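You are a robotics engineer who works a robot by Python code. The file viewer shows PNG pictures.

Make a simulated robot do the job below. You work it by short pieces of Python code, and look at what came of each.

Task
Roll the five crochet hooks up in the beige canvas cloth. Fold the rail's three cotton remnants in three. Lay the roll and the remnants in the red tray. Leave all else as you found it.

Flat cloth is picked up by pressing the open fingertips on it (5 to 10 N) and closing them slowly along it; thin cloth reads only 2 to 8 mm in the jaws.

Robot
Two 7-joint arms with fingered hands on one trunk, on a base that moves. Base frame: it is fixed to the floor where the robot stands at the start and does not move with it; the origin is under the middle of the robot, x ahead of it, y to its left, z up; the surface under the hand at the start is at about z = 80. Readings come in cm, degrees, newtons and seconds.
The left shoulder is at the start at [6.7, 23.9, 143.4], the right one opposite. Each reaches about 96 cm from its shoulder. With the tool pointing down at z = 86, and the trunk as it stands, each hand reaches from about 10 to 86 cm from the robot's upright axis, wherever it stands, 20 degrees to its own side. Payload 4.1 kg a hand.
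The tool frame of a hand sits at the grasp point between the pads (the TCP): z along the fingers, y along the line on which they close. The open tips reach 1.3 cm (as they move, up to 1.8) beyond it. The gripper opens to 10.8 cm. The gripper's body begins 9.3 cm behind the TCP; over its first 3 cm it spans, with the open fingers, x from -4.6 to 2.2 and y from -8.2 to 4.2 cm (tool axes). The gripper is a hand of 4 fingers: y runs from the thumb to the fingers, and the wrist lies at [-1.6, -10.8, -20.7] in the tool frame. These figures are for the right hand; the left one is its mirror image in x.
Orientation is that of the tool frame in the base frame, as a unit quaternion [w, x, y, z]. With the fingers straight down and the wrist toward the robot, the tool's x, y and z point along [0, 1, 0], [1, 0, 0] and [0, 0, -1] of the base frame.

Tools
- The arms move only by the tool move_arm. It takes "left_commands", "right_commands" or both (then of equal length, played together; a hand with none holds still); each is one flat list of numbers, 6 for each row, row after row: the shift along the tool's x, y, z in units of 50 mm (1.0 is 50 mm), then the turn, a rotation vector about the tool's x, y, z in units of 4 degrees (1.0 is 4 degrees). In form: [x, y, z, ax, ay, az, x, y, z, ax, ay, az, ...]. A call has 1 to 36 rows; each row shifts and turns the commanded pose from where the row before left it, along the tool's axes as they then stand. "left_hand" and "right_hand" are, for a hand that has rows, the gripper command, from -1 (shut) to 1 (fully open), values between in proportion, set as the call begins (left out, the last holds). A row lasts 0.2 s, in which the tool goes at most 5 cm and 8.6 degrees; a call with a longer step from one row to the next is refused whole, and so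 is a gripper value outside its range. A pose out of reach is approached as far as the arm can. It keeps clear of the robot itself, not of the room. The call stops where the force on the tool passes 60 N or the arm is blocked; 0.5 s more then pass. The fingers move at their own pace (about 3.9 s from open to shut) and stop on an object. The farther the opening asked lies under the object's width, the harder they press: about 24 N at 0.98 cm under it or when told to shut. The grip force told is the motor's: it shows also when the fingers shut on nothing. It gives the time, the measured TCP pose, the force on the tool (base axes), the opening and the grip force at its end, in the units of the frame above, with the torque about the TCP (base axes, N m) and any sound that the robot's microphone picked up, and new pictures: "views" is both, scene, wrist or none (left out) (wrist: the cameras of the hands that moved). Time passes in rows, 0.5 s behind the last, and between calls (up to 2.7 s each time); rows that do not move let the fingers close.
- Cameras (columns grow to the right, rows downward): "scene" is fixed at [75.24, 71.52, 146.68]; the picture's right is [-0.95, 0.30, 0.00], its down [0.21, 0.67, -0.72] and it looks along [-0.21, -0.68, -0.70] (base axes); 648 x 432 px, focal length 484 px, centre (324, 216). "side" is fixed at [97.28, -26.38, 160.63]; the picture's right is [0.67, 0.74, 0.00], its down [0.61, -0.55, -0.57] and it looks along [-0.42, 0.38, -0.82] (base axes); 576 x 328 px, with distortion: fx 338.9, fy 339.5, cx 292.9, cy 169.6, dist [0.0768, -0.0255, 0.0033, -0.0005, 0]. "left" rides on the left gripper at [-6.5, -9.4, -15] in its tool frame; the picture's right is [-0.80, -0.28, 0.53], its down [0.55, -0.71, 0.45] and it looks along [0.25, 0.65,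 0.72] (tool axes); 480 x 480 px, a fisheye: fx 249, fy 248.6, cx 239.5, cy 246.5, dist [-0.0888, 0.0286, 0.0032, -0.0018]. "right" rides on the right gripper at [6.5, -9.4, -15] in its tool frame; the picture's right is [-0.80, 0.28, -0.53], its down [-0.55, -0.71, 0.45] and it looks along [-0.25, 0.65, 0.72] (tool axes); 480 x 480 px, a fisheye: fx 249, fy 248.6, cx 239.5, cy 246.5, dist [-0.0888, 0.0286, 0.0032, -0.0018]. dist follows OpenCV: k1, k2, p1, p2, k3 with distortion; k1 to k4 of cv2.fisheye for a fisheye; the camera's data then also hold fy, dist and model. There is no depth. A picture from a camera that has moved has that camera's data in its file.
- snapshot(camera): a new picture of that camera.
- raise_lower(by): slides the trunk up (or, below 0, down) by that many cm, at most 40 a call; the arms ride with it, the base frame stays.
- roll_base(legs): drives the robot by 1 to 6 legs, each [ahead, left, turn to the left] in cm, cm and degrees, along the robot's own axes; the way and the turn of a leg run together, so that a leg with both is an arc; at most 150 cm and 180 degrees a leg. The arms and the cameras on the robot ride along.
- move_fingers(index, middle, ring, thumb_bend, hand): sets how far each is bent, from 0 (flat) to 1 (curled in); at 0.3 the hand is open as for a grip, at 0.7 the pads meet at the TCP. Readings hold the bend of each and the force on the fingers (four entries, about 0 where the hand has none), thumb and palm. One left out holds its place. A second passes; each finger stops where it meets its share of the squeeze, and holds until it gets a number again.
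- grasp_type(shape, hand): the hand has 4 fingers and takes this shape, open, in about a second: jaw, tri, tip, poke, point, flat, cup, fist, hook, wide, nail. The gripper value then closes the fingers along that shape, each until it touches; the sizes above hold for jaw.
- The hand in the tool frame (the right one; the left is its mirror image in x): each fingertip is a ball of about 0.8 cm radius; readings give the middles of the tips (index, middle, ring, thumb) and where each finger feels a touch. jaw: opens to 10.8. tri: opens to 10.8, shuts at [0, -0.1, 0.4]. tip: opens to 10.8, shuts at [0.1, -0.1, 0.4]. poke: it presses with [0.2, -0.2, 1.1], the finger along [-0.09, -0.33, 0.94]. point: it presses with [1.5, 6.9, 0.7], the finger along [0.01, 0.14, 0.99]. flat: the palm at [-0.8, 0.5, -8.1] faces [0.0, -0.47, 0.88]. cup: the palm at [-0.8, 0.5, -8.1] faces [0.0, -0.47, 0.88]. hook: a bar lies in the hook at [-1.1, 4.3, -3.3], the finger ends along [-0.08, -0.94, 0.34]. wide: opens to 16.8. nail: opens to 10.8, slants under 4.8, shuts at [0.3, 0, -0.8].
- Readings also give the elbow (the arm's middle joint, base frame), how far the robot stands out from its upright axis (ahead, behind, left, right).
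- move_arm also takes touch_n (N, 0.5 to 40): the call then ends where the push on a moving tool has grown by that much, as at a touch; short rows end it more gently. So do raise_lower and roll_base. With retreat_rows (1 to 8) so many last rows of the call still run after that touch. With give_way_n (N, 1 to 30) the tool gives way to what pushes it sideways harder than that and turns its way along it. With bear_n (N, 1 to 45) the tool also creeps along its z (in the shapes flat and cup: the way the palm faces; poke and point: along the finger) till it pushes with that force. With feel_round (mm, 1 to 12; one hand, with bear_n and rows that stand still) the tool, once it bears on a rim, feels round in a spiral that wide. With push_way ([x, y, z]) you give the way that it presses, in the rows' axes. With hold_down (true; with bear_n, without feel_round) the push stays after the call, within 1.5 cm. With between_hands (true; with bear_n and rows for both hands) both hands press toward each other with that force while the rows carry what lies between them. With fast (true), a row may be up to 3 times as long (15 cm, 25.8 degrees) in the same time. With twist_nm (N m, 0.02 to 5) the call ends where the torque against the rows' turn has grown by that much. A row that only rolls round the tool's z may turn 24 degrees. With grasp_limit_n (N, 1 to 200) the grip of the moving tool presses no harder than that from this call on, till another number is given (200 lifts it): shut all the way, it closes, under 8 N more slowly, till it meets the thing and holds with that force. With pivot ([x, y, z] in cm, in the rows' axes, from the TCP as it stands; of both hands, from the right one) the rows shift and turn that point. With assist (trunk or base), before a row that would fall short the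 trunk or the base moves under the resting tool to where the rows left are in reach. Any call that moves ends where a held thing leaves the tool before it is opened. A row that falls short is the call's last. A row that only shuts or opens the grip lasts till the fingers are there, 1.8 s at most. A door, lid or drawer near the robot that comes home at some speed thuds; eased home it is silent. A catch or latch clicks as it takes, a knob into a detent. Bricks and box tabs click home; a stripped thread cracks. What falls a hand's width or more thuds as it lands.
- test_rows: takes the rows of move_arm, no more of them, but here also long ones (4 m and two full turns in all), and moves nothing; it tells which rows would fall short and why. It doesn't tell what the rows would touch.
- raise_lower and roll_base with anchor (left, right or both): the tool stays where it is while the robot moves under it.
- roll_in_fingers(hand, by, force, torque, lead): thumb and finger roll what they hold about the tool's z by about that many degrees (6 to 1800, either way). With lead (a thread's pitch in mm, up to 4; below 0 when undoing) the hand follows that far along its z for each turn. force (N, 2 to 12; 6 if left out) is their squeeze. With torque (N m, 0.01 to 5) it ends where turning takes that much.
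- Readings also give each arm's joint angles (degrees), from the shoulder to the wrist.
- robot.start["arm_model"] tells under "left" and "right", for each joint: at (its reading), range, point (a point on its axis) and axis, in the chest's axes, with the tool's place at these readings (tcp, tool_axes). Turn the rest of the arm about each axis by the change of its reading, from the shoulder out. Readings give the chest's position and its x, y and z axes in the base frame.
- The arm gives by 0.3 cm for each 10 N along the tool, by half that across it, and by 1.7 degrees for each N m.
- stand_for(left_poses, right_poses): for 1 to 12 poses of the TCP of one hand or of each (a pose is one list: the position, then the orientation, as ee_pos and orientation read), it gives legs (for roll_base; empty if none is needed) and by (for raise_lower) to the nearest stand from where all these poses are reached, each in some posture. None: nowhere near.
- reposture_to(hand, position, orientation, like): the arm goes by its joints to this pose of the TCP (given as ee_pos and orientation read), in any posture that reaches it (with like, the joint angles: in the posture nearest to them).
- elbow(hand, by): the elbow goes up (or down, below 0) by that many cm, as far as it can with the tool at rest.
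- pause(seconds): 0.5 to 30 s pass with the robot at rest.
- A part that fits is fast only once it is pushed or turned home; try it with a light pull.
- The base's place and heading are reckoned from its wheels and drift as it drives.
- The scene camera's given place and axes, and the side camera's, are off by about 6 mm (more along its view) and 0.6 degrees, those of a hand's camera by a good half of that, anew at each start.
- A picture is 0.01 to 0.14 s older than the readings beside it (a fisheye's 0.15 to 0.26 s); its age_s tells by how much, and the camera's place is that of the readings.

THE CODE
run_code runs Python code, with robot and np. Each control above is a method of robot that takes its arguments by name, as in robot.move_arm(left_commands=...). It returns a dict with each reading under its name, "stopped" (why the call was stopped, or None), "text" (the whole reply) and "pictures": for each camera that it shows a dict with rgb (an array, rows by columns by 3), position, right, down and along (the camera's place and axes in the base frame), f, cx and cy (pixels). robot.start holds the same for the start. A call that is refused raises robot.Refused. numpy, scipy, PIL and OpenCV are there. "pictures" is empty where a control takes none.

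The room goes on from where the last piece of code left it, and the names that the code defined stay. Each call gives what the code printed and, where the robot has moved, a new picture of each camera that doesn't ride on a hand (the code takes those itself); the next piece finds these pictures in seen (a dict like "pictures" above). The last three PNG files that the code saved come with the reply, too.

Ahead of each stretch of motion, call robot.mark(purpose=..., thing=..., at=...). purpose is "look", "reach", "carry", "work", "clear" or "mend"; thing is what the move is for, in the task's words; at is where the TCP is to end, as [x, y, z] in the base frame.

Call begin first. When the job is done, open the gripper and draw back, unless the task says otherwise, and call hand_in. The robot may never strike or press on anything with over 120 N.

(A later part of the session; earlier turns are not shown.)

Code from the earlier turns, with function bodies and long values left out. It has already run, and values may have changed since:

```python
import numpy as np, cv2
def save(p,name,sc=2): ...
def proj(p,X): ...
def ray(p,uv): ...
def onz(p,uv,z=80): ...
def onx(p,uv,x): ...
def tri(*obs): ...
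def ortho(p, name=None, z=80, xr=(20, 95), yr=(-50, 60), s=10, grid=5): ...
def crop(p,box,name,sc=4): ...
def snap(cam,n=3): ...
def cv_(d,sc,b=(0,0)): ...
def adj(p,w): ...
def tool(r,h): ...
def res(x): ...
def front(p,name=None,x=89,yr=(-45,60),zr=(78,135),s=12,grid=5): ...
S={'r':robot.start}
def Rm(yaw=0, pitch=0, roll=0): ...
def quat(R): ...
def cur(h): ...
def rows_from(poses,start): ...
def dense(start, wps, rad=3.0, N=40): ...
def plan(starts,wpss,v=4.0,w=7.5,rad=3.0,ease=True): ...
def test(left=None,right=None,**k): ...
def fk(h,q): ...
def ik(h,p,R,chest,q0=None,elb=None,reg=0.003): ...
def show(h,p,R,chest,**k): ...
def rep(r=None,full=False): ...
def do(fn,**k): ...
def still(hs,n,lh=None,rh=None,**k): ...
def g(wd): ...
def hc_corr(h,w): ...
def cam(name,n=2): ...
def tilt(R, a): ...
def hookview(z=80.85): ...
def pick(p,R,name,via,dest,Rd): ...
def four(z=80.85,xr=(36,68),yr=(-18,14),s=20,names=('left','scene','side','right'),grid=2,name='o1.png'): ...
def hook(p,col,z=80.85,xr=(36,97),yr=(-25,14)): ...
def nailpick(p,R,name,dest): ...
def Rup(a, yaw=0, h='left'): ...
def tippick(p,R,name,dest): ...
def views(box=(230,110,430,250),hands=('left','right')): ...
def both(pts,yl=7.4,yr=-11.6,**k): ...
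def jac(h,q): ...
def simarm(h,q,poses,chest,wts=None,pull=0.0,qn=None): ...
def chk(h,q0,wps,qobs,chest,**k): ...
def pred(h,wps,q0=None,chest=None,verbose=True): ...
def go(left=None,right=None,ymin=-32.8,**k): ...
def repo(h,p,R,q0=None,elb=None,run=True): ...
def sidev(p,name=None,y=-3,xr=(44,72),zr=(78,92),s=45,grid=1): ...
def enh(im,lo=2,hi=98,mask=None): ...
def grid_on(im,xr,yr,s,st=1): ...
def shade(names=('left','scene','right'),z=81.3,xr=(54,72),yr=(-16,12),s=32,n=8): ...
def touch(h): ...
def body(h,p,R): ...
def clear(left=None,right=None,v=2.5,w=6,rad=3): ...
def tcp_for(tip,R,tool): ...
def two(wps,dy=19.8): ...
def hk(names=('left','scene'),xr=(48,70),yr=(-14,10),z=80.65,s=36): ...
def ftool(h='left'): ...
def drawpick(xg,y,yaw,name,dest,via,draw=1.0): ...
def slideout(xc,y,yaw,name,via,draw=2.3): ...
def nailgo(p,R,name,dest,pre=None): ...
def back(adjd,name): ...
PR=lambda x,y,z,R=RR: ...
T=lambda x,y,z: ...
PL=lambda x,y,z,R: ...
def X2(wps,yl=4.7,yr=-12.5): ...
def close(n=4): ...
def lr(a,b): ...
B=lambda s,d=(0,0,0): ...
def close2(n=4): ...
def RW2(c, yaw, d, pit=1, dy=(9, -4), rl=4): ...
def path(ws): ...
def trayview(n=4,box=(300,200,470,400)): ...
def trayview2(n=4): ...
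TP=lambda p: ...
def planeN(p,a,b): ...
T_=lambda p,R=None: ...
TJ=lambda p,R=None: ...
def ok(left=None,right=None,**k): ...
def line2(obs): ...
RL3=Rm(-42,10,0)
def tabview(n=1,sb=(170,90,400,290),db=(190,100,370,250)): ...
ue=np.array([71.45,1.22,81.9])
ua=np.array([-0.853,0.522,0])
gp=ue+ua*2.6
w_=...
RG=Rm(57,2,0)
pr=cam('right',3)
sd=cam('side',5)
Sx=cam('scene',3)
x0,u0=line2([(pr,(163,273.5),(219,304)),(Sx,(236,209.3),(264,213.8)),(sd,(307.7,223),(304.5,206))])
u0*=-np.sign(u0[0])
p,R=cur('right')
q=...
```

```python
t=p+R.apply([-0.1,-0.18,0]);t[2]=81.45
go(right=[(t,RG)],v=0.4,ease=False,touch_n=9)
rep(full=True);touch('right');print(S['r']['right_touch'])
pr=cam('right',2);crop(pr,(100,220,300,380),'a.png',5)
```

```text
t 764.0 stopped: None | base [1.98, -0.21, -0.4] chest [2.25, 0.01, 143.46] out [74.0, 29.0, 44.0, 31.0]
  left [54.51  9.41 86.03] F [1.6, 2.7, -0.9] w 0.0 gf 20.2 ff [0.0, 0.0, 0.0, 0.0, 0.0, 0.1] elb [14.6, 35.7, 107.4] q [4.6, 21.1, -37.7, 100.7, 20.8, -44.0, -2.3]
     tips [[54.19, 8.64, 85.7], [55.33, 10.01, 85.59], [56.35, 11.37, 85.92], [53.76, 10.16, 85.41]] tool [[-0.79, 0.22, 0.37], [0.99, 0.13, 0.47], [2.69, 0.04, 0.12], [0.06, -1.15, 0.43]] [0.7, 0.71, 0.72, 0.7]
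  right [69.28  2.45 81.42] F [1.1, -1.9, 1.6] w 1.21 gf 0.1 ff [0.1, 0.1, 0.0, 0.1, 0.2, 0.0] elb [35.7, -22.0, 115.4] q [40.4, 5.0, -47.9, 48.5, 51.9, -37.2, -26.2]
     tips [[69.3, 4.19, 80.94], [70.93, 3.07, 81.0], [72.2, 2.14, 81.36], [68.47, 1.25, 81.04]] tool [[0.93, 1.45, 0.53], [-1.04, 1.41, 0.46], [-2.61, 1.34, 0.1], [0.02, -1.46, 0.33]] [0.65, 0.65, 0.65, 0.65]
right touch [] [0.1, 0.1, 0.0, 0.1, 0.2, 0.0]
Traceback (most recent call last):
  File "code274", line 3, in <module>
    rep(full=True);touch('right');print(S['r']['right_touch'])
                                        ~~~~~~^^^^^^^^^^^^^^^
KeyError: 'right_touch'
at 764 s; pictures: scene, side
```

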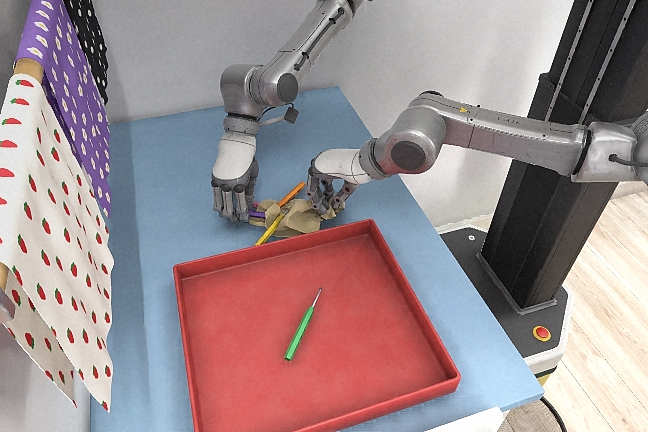

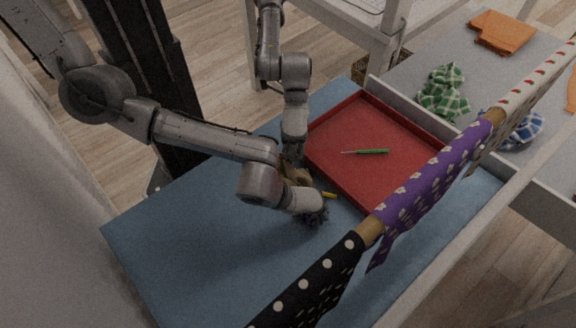

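```python
pr=cam('right',3);pl=cam('left',3);sd=cam('side',5);Sx=cam('scene',3)
crop(pr,(100,220,300,380),'a.png',5);crop(Sx,(200,170,320,250),'b.png',9)
q=dict(sd);q['rgb']=np.clip((sd['rgb']/255.)**0.7*330,0,255).astype(np.uint8);crop(q,(280,190,340,235),'c.png',14)
p,R=cur('right')
for z in(80.7,81.0,81.5,82): print(z,[proj(pr,np.array([*(x0+u0*(xx-x0[0])/u0[0])[:2],z])).round(1).tolist() for xx in(65.5,69)],[proj(Sx,np.array([*(x0+u0*(xx-x0[0])/u0[0])[:2],z])).round(1).tolist() for xx in(65.5,67.5)])
```

```text
80.7 [[187.1, 265.2], [233.0, 292.3]] [[266.5, 217.0], [255.0, 215.1]]
81.0 [[188.7, 263.5], [235.1, 291.0]] [[266.4, 215.9], [254.8, 214.0]]
81.5 [[191.4, 260.6], [238.7, 288.8]] [[266.2, 214.1], [254.6, 212.1]]
82 [[194.3, 257.5], [242.4, 286.5]] [[265.9, 212.2], [254.3, 210.2]]
at 768 s; pictures: a.png, b.png, c.png
```

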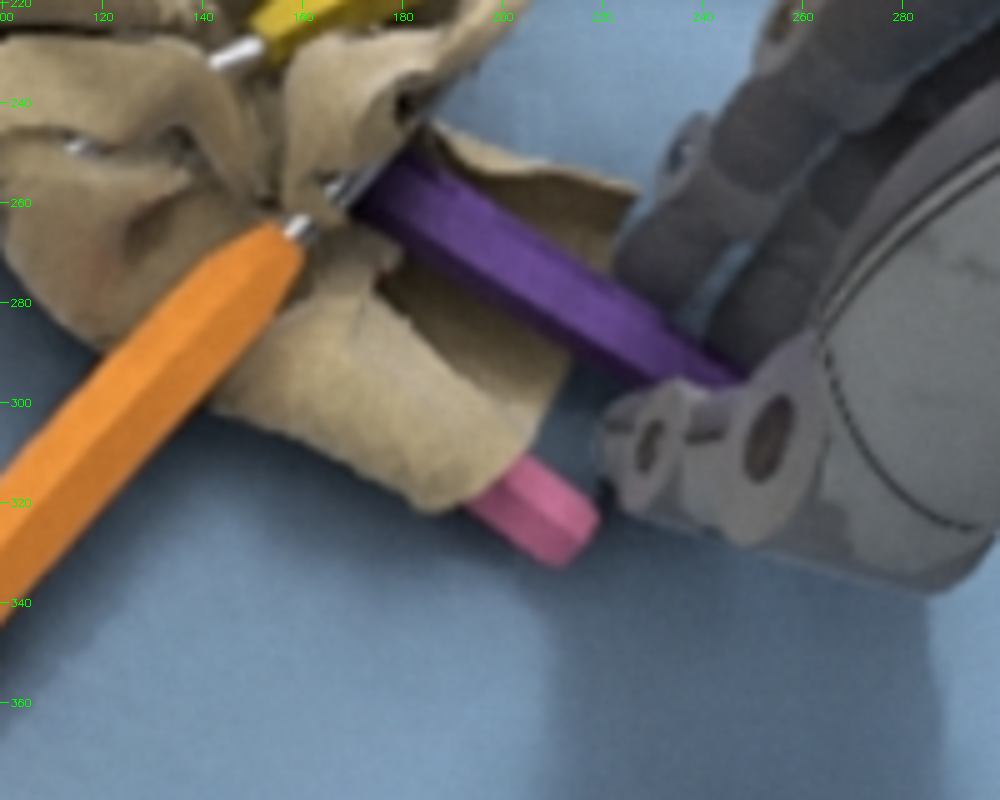

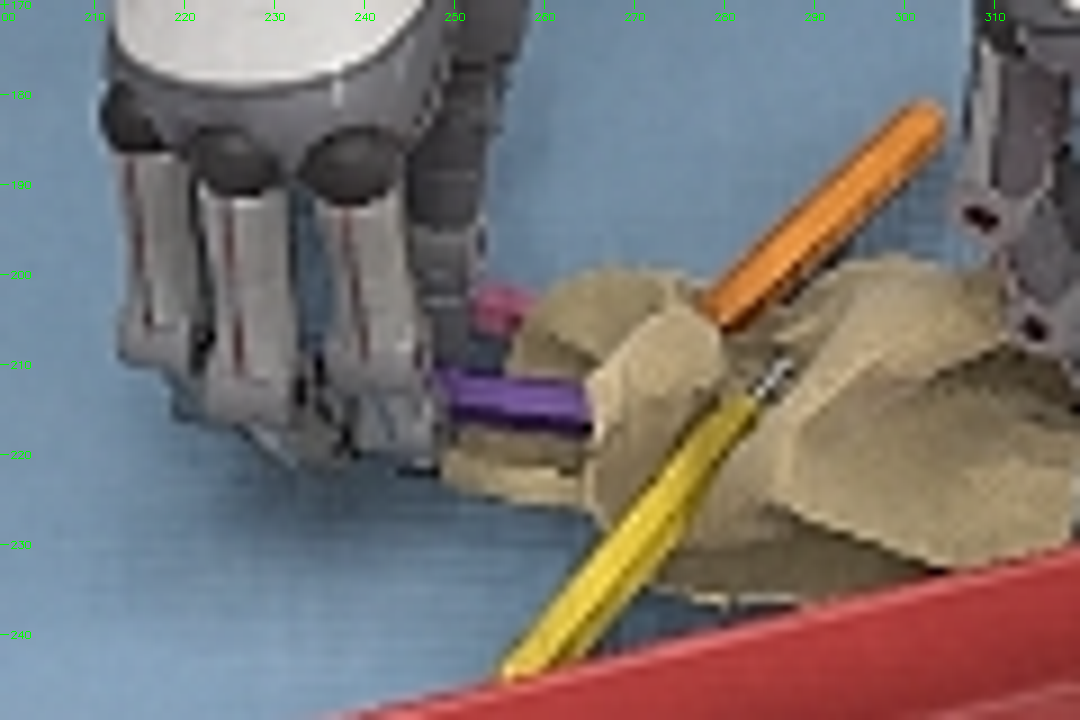

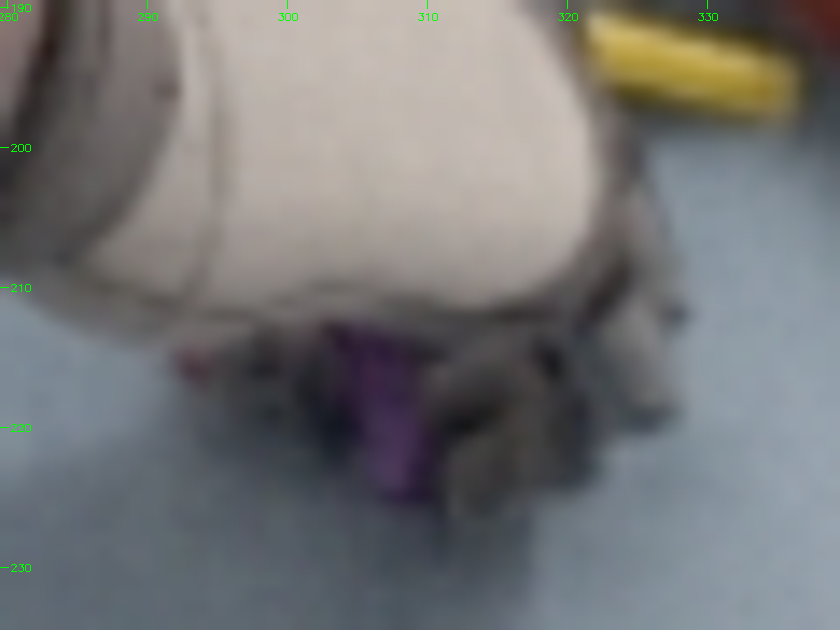

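```python
go(right=[(p+np.array([0,0,0.22]),R)],v=0.22,ease=False,rh=-1,grasp_limit_n=6,hold=3)
rep(full=True);touch('right');print(S['r'].get('right_touch'))
pr=cam('right',2);crop(pr,(100,220,300,380),'a.png',5)
```

```text
> right_touch: [[0.91, 0.46, 0.59], [-0.85, 0.54, 0.65], [-2.26, 0.57, 0.81], [0.12, -0.72, 0.61]]
t 772.1 stopped: None | base [1.98, -0.21, -0.4] chest [2.26, -0.0, 143.46] out [73.0, 29.0, 44.0, 31.0]
  left [54.51  9.41 86.03] F [1.5, 2.9, -0.9] w 0.0 gf 20.5 ff [0.0, 0.1, 0.1, 0.0, 0.1, 0.1] elb [14.6, 35.7, 107.4] q [4.6, 21.1, -37.7, 100.7, 20.8, -44.0, -2.3]
     tips [[54.19, 8.64, 85.7], [55.33, 10.01, 85.59], [56.35, 11.37, 85.92], [53.76, 10.16, 85.41]] tool [[-0.79, 0.22, 0.37], [0.99, 0.13, 0.47], [2.69, 0.04, 0.12], [0.06, -1.15, 0.43]] [0.7, 0.71, 0.72, 0.7]
  right [69.24  2.44 81.63] F [1.3, -1.8, -2.2] w 0.66 gf 6.0 ff [3.4, 0.8, 1.6, 0.0, 5.4, 0.0] elb [35.6, -22.2, 115.3] q [40.2, 5.3, -47.8, 49.4, 51.3, -37.5, -25.6]
     tips [[69.11, 3.83, 81.28], [70.62, 2.89, 81.38], [71.9, 1.42, 81.5], [68.57, 1.33, 81.32]] tool [[0.87, 1.08, 0.39], [-0.91, 1.13, 0.29], [-2.78, 0.6, 0.14], [-0.05, -1.3, 0.27]] [0.67, 0.68, 0.7, 0.68]
right touch [('idx', [68.74, 3.34, 81.06]), ('mid', [70.26, 2.45, 81.0]), ('ring', [71.46, 1.7, 80.83]), ('thumb', [68.75, 1.92, 81.0])] [3.4, 0.8, 1.6, 0.0, 5.4, 0.0]
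[[0.91, 0.46, 0.59], [-0.85, 0.54, 0.65], [-2.26, 0.57, 0.81], [0.12, -0.72, 0.61]]
at 772 s; pictures: scene, side, a.png
```

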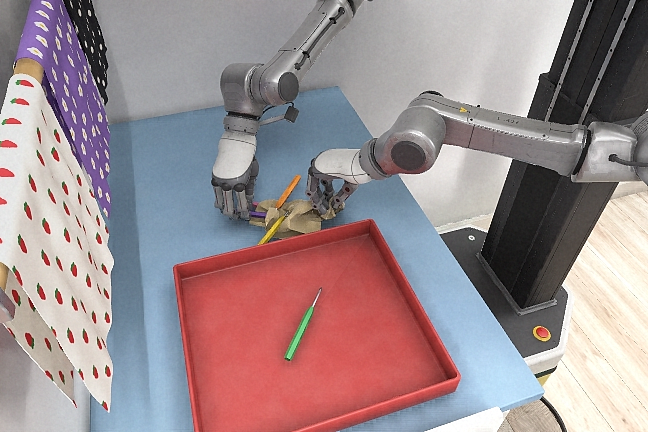

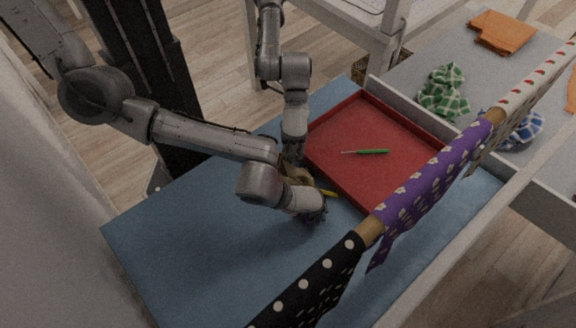

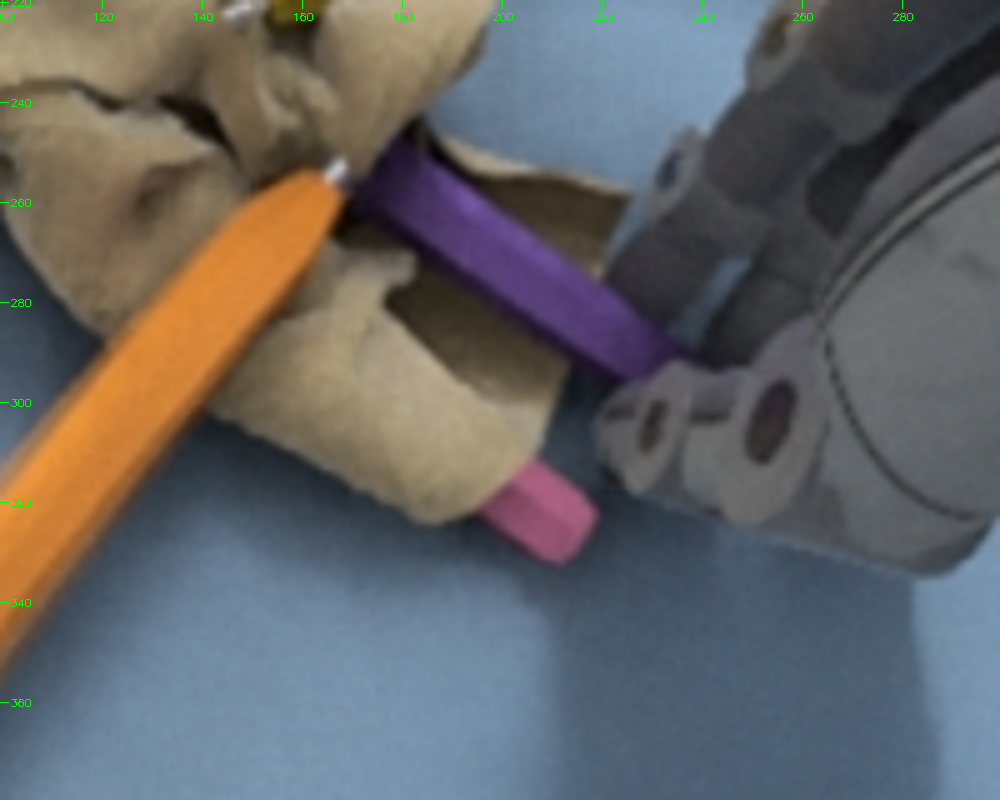

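```python
p,R=cur('right')
go(right=[(p+np.array([0,0,-0.22]),R)],v=0.22,ease=False,rh=-1,grasp_limit_n=18,hold=2)
touch('right');print(S['r'].get('right_touch'),S['r']['right_grip_force'],S['r']['right_wrist_force'])
robot.mark(purpose='mend',thing='purple crochet hook',at=[47,12.2,85.6])
go(left=[([47.5,12.0,85.6],RL3)],v=0.5,ease=False,touch_n=14,grasp_limit_n=24,hold=2)
rep();touch('right')
pl,pr,sd,Sx=tabview(1)
```

```text
> right_touch: [[0.79, 0.48, 0.55], [-0.99, 0.5, 0.59], [-2.24, 0.46, 0.73], [-0.01, -0.68, 0.45]]
right touch [('idx', [68.9, 3.31, 81.01]), ('mid', [70.4, 2.35, 80.97]), ('ring', [71.43, 1.64, 80.82]), ('thumb', [68.93, 1.9, 81.07])] [9.7, 3.0, 4.1, 0.1, 15.3, 0.0]
[[0.79, 0.48, 0.55], [-0.99, 0.5, 0.59], [-2.24, 0.46, 0.73], [-0.01, -0.68, 0.45]] 17.7 [1.3, -0.3, 2.4]
   > right_touch: [[0.83, 0.45, 0.59], [-1.08, 0.35, 0.59], [-2.3, 0.42, 0.71], [0.06, -0.69, 0.47]]
t 780.5 stopped: None | base [1.98, -0.21, -0.4] chest [2.17, 0.02, 143.46] out [73.0, 29.0, 46.0, 31.0]
  left [47.62 12.05 85.56] F [5.3, -0.6, -1.5] w 0.0 gf 23.8 ff [0.0, 0.1, 0.0, 0.0, 0.1, 0.0] elb [7.9, 38.3, 107.9] q [-5.0, 25.1, -37.8, 108.9, 18.0, -42.1, -2.5]
  right [69.22  2.48 81.55] F [-0.8, -0.1, 2.9] w 0.44 gf 17.9 ff [9.7, 2.8, 3.4, 0.0, 16.2, 0.0] elb [35.7, -22.0, 115.4] q [40.4, 5.1, -47.9, 48.7, 51.8, -37.3, -26.1]
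right touch [('idx', [68.78, 3.33, 80.98]), ('mid', [70.32, 2.2, 80.97]), ('ring', [71.39, 1.6, 80.85]), ('thumb', [68.8, 1.95, 81.06])] [9.7, 2.8, 3.4, 0.0, 16.2, 0.0]
at 781 s; pictures: scene, side, l.png, c2.png, c1.png
```

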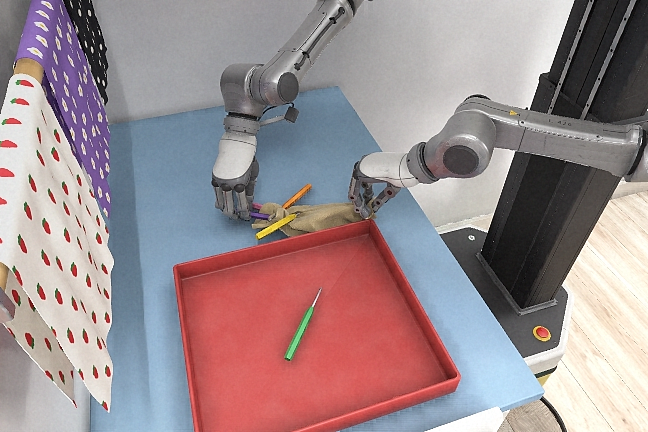

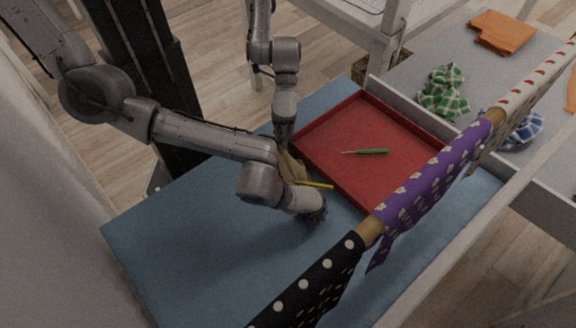

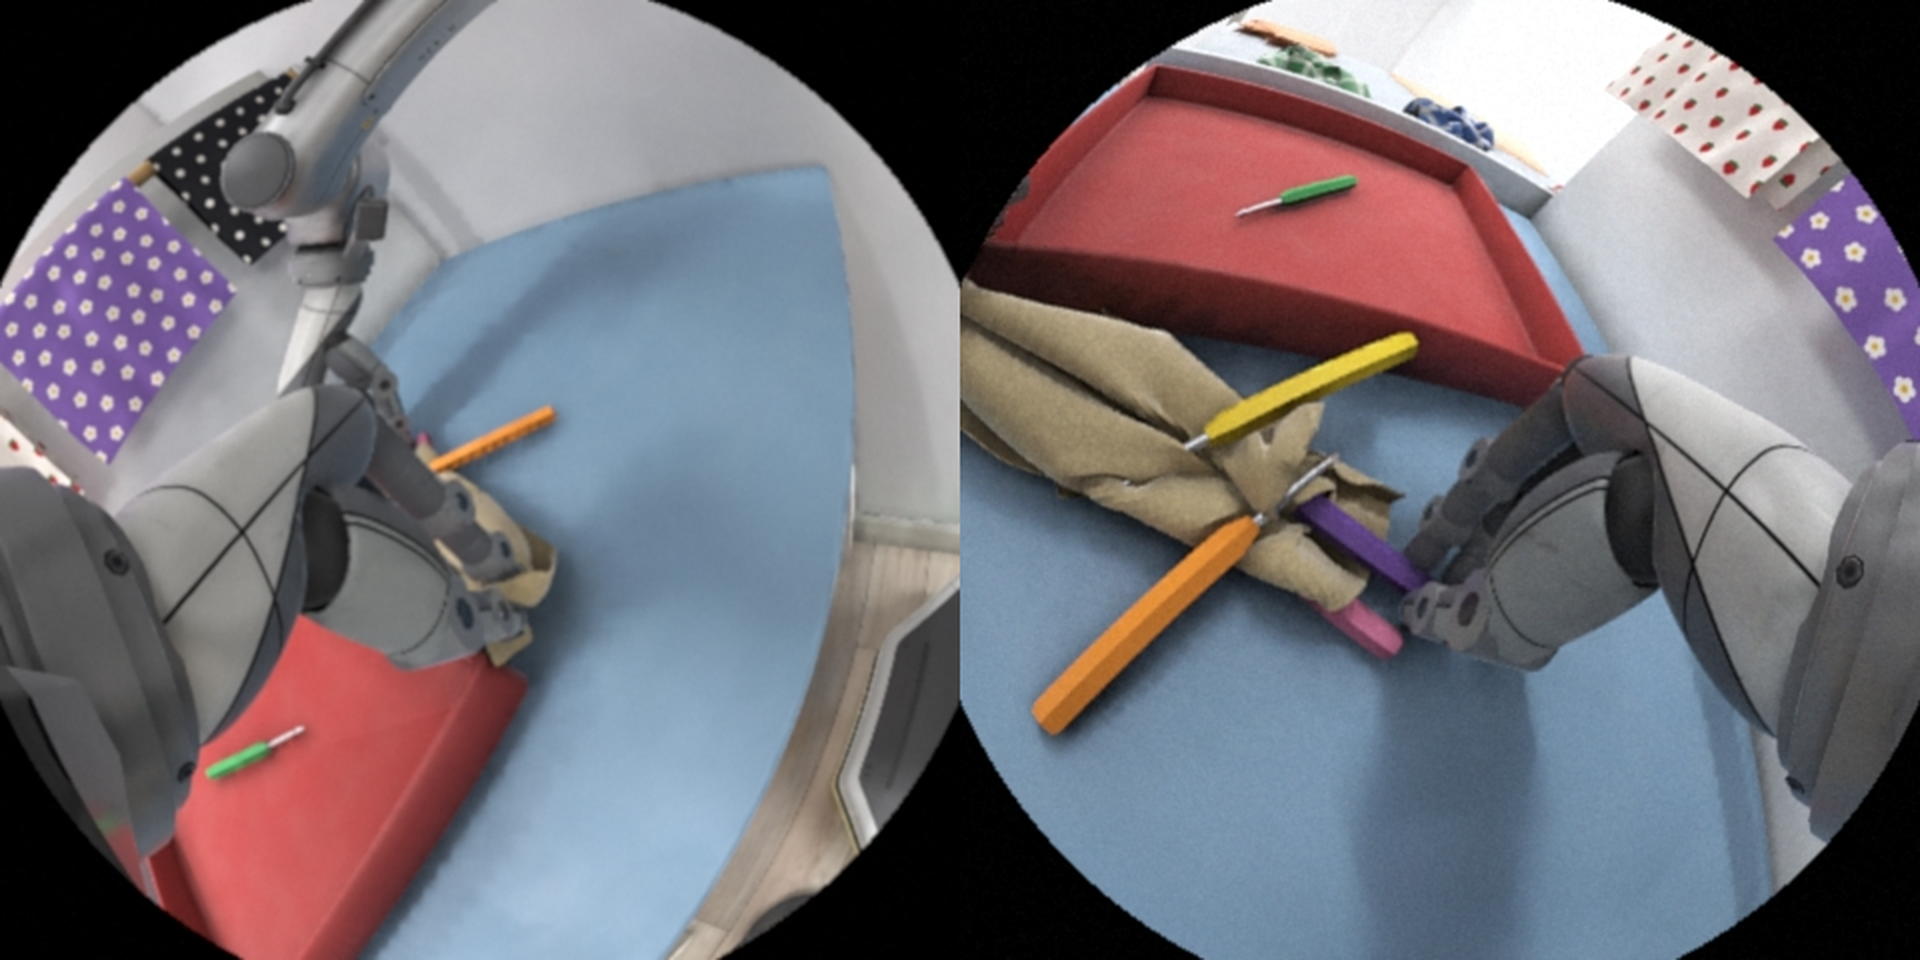

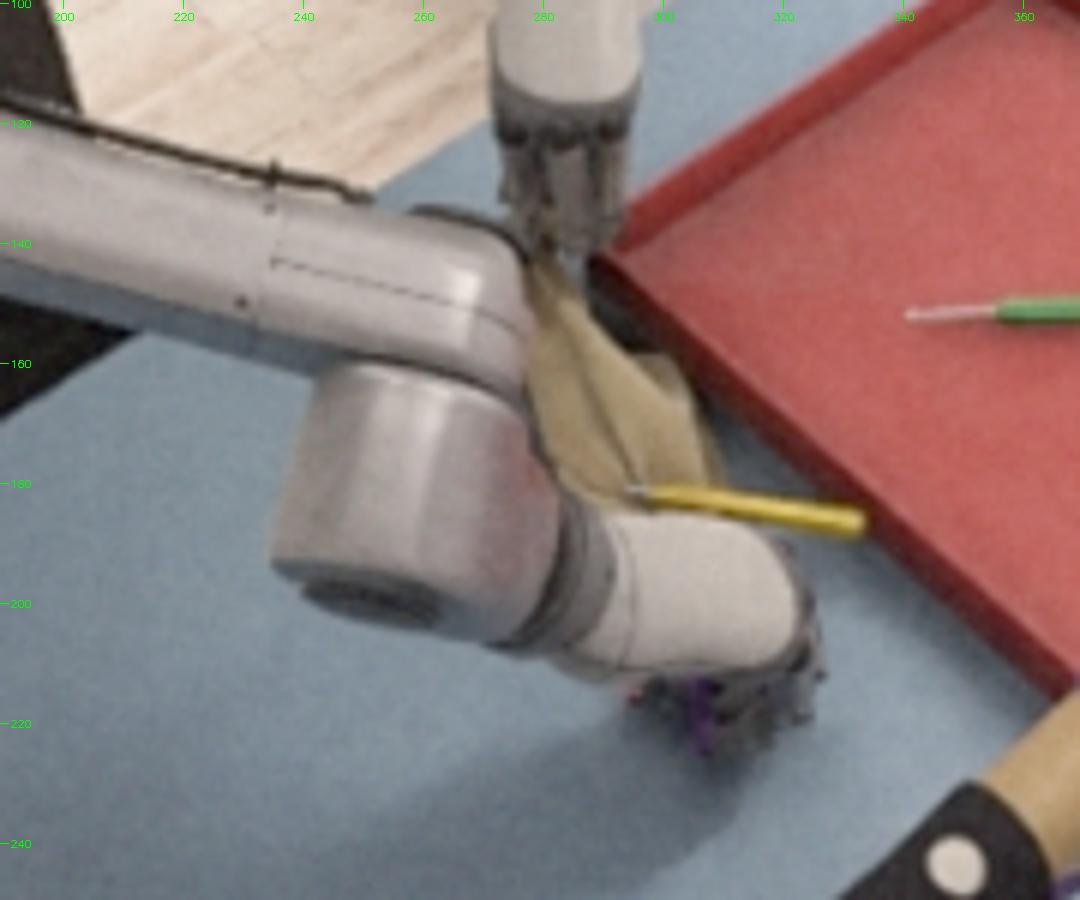

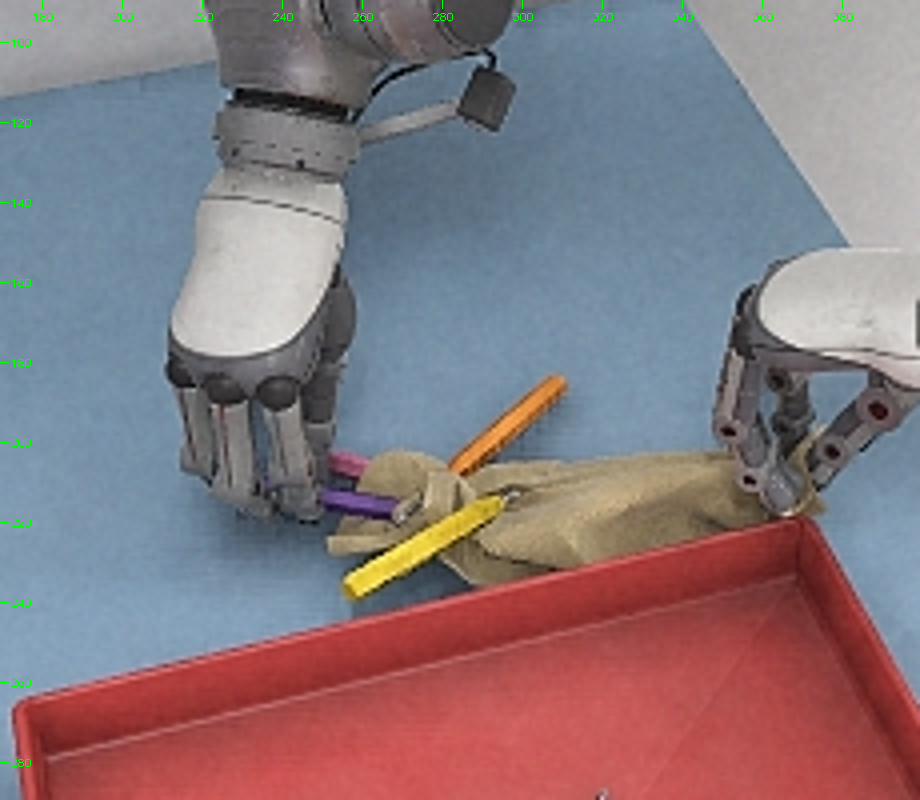

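```python
p0=cur('left')[0]
go(left=[(p0+np.array([-2.8,1.1,0]),RL3)],v=0.25,ease=False,touch_n=12,hold=2)
rep();touch('right')
pl,pr,sd,Sx=tabview(1);crop(pr,(0,130,270,380),'l.png',4)
```

```text
> right_touch: [[0.87, 0.42, 0.73], [-0.95, 0.58, 0.84], -, [0.15, -0.61, 0.76]]
t 787.5 stopped: None | base [1.98, -0.21, -0.4] chest [2.1, 0.04, 143.46] out [73.0, 29.0, 47.0, 31.0]
  left [44.8  13.08 85.59] F [4.0, -0.1, -0.5] w 0.0 gf 24.4 ff [0.0, 0.0, 0.0, 0.0, 0.0, 0.0] elb [5.0, 39.1, 108.4] q [-9.1, 26.3, -37.1, 112.1, 18.1, -41.2, -3.8]
  right [69.22  2.56 81.67] F [-0.3, -1.3, 5.1] w 0.48 gf 5.0 ff [3.3, 2.6, 0.1, 0.1, 5.5, 0.0] elb [35.7, -22.0, 115.4] q [40.5, 5.1, -47.8, 48.8, 51.8, -37.4, -26.1]
right touch [('idx', [68.73, 3.41, 80.96]), ('mid', [70.35, 2.55, 80.85]), ('thumb', [68.77, 2.16, 80.89])] [3.3, 2.6, 0.1, 0.1, 5.5, 0.0]
at 788 s; pictures: scene, side, c2.png, c1.png, l.png
```

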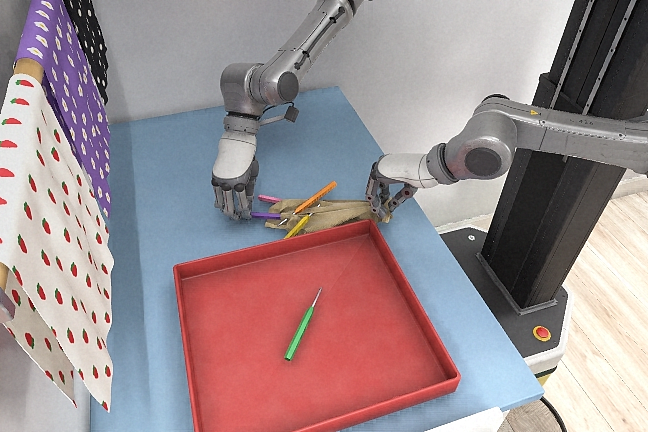

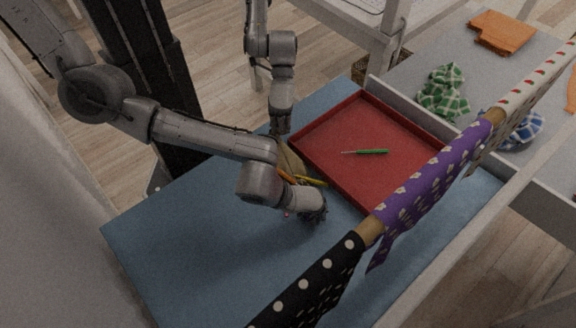

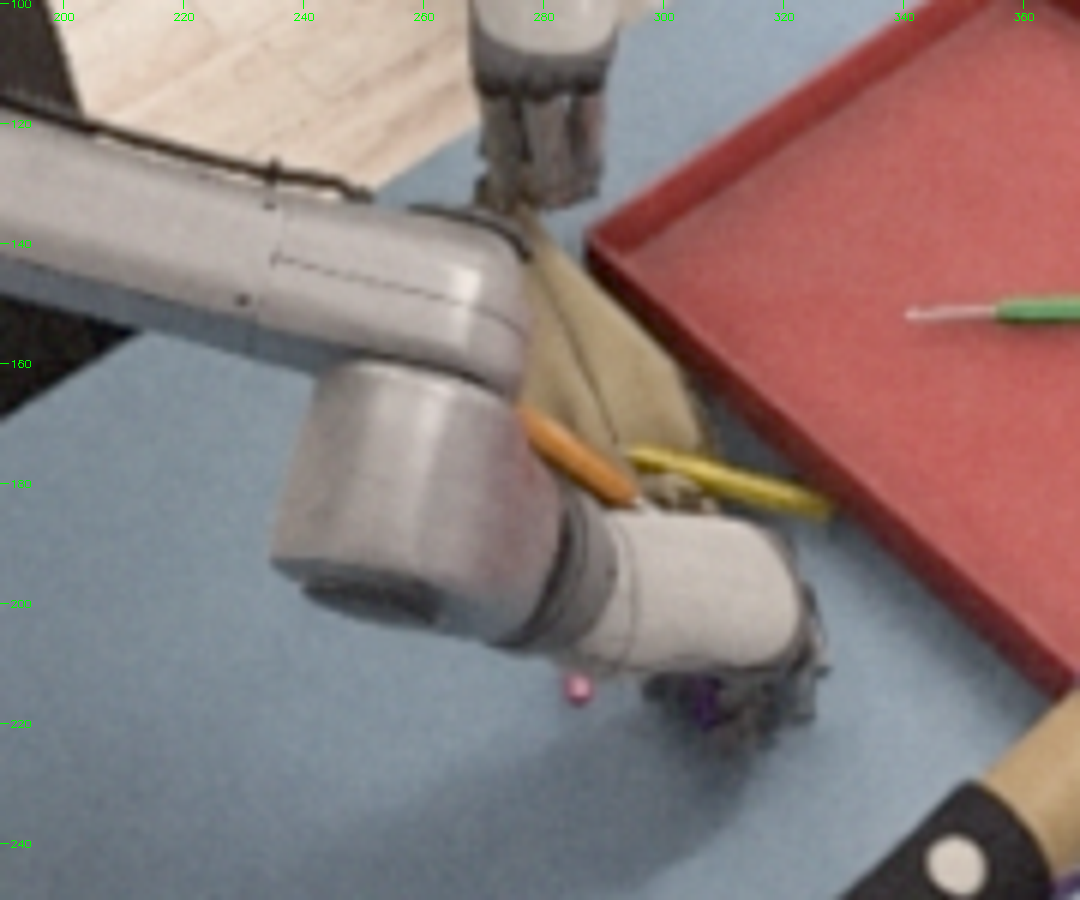

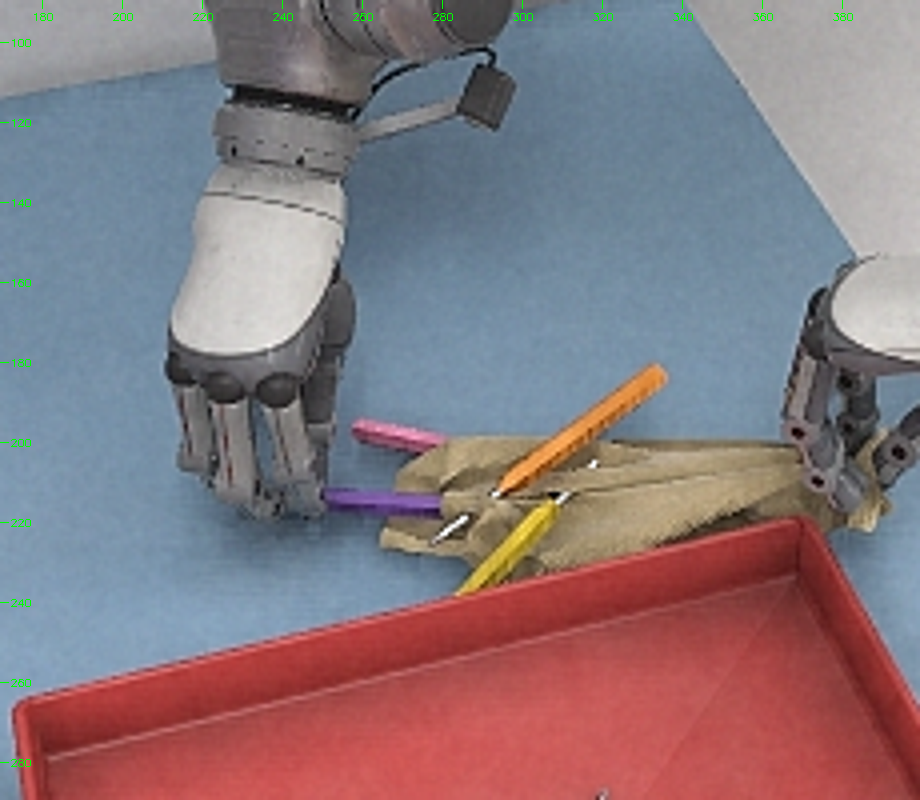

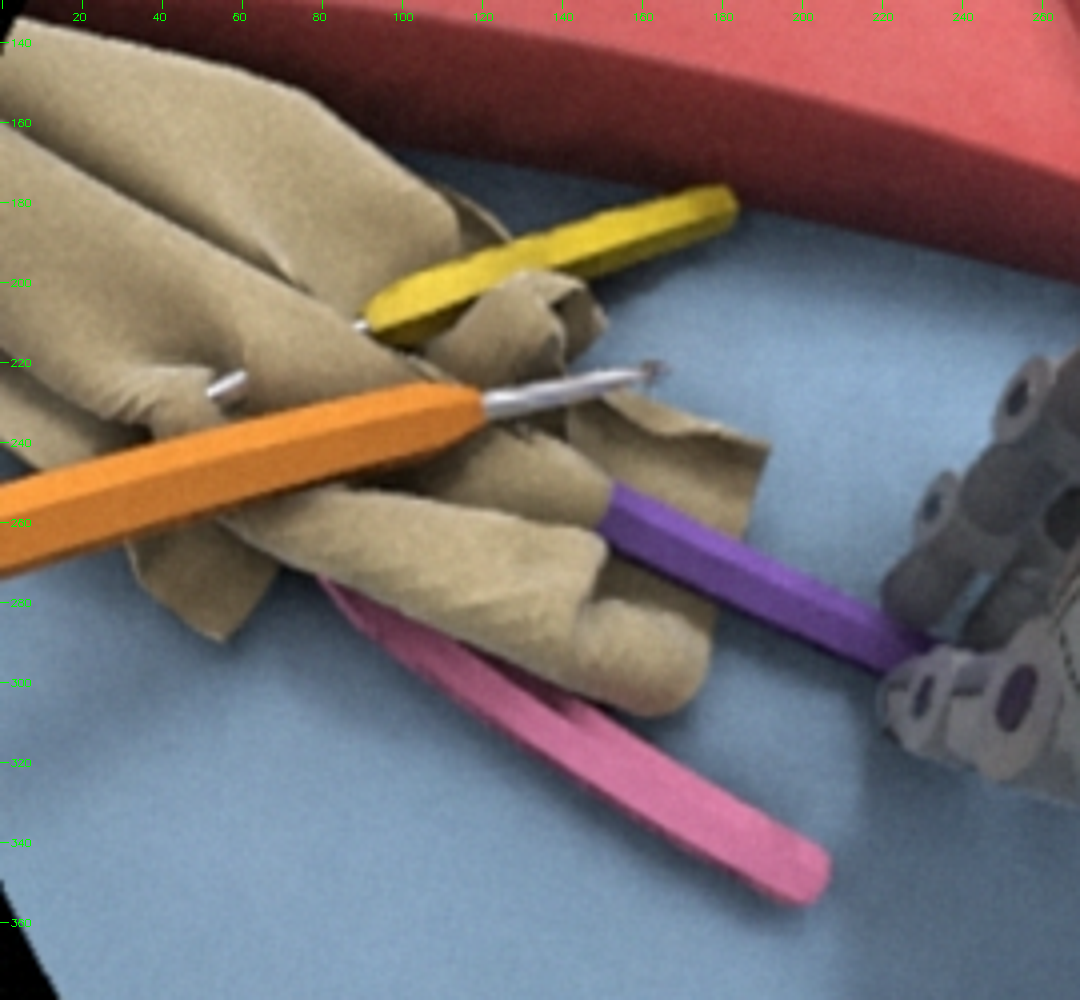

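```python
p,R=cur('right')
still(['right'],3,rh=-1,grasp_limit_n=18,bear_n=10,hold_down=True)
rep();touch('right');print(S['r'].get('right_touch'))
p0=cur('left')[0]
go(left=[(p0+np.array([-2.8,1.1,0]),RL3)],v=0.25,ease=False,touch_n=12,hold=2)
rep();touch('right')
pl,pr,sd,Sx=tabview(1,sb=(200,120,440,290));crop(pr,(0,130,270,380),'l.png',4)
```

```text
> right_touch: [[0.79, 0.3, 0.74], [-0.97, 0.65, 0.65], -, [0.17, -0.65, 0.64]]
t 791.8 stopped: None | base [1.98, -0.21, -0.4] chest [2.04, 0.02, 143.46] out [73.0, 29.0, 47.0, 31.0]
  left [44.78 13.07 85.6 ] F [5.1, -0.2, -0.8] w 0.0 gf 24.2 ff [0.0, 0.1, 0.0, 0.0, 0.1, 0.0] elb [5.0, 39.1, 108.4] q [-9.1, 26.3, -37.1, 112.0, 18.1, -41.2, -3.8]
  right [69.24  2.58 81.63] F [-2.4, -1.2, 8.3] w 0.55 gf 5.4 ff [3.6, 3.4, 0.1, 0.0, 7.1, 0.0] elb [35.8, -21.9, 115.5] q [40.7, 4.9, -47.8, 48.2, 52.3, -37.2, -26.5]
right touch [('idx', [68.75, 3.29, 80.9]), ('mid', [70.42, 2.62, 81.0]), ('thumb', [68.75, 2.15, 80.97])] [3.6, 3.4, 0.1, 0.0, 7.1, 0.0]
[[0.79, 0.3, 0.74], [-0.97, 0.65, 0.65], None, [0.17, -0.65, 0.64]]
   > stopped in row 15 (right hand): the held thing left the tool; the commanded pose is now the measured one
t 795.8 stopped: stopped in row 15 (right hand): the held thing left the tool; the commanded pose is now the measured one | base [1.98, -0.21, -0.4] chest [1.99, 0.01, 143.47] out [73.0, 29.0, 48.0, 31.0]
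  left [41.97 14.21 85.66] F [0.1, 0.7, 0.8] w 0.0 gf 23.6 ff [0.1, 0.0, 0.0, 0.0, 0.1, 0.1] elb [2.3, 40.0, 109.3] q [-13.1, 28.0, -37.1, 114.9, 16.9, -40.2, -4.1]
  right [69.27  2.55 81.22] F [0.1, -2.3, 10.9] w 0.0 gf 18.3 ff [0.1, 0.0, 0.0, 0.0, 0.0, 0.1] elb [35.8, -21.6, 115.6] q [40.9, 4.5, -47.7, 46.8, 53.6, -36.3, -28.1]
right touch [] [0.1, 0.0, 0.0, 0.0, 0.0, 0.1]
at 796 s; pictures: scene, side, c2.png, c1.png, l.png
```

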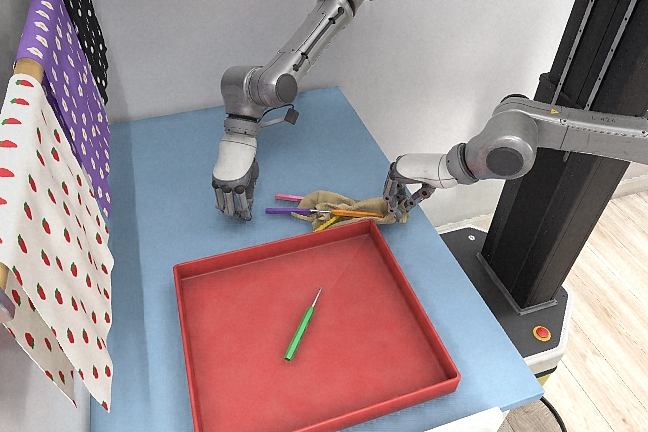

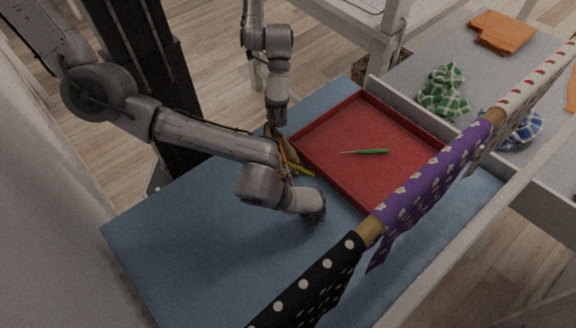

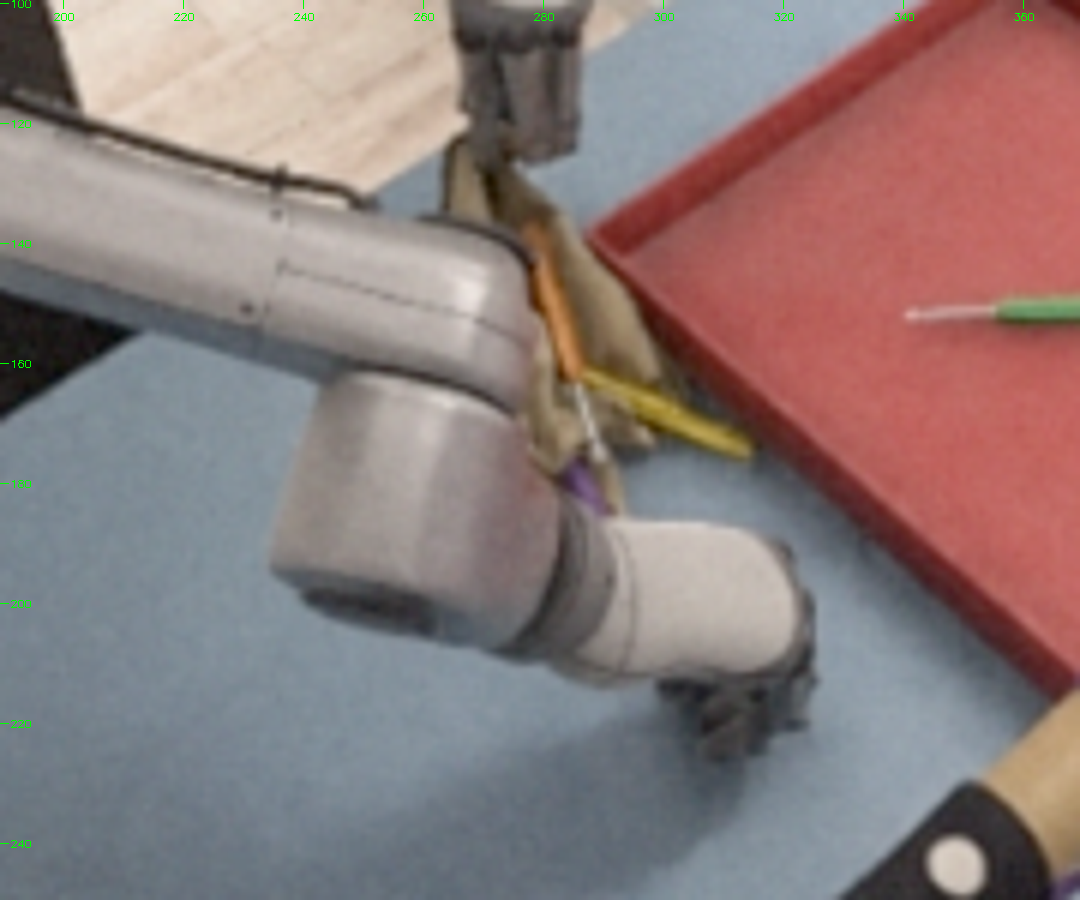

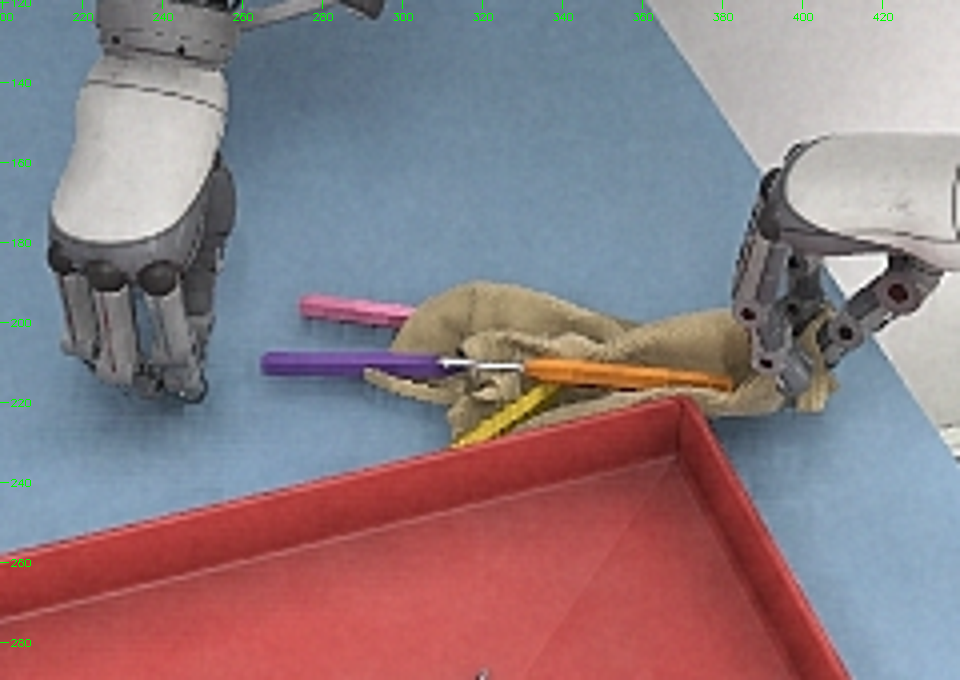

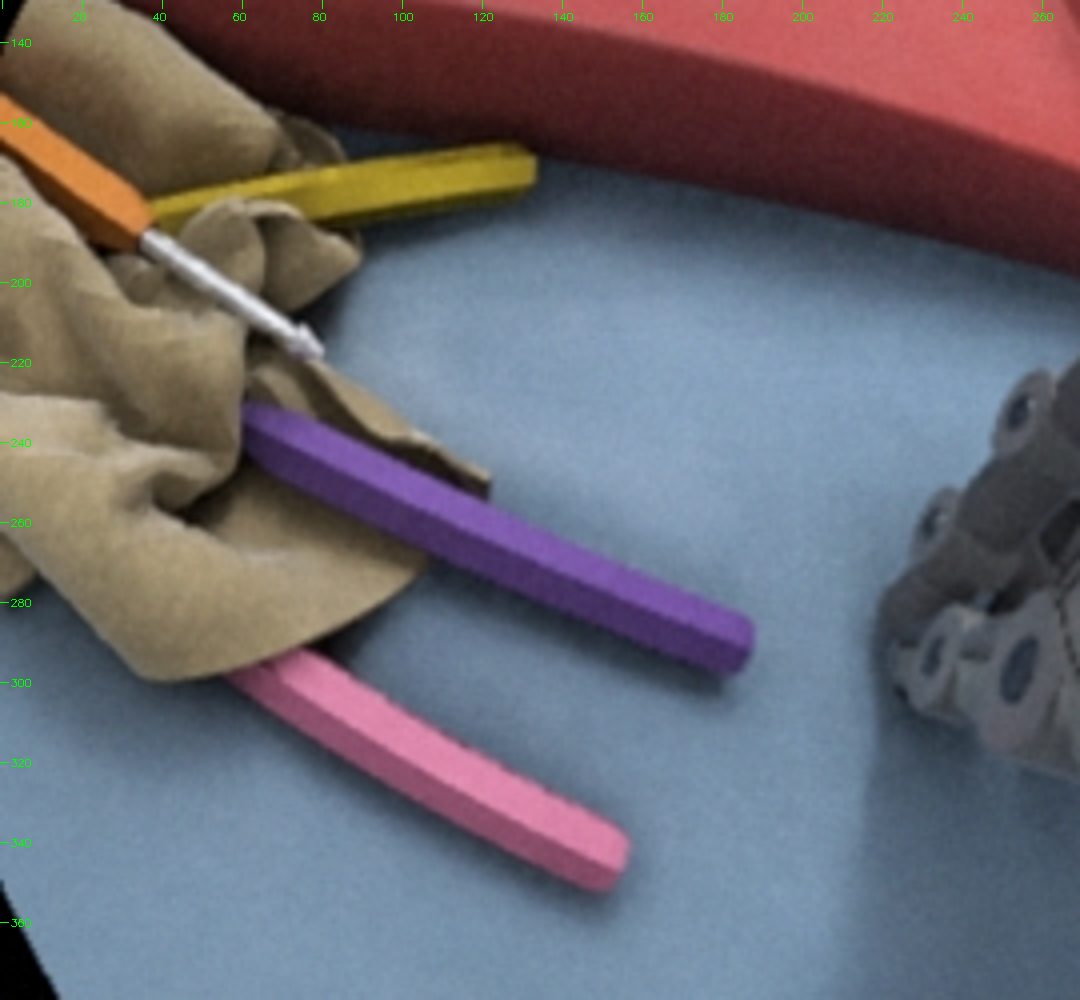

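```python
pl=cam('left',3);pr=cam('right',4);sd=cam('side',8);Sx=cam('scene',4)
crop(pr,(0,120,200,370),'a.png',5);crop(Sx,(255,175,415,245),'b.png',9);crop(pl,(180,190,330,350),'c.png',6)
```

```text
at 798 s; pictures: a.png, b.png, c.png
```

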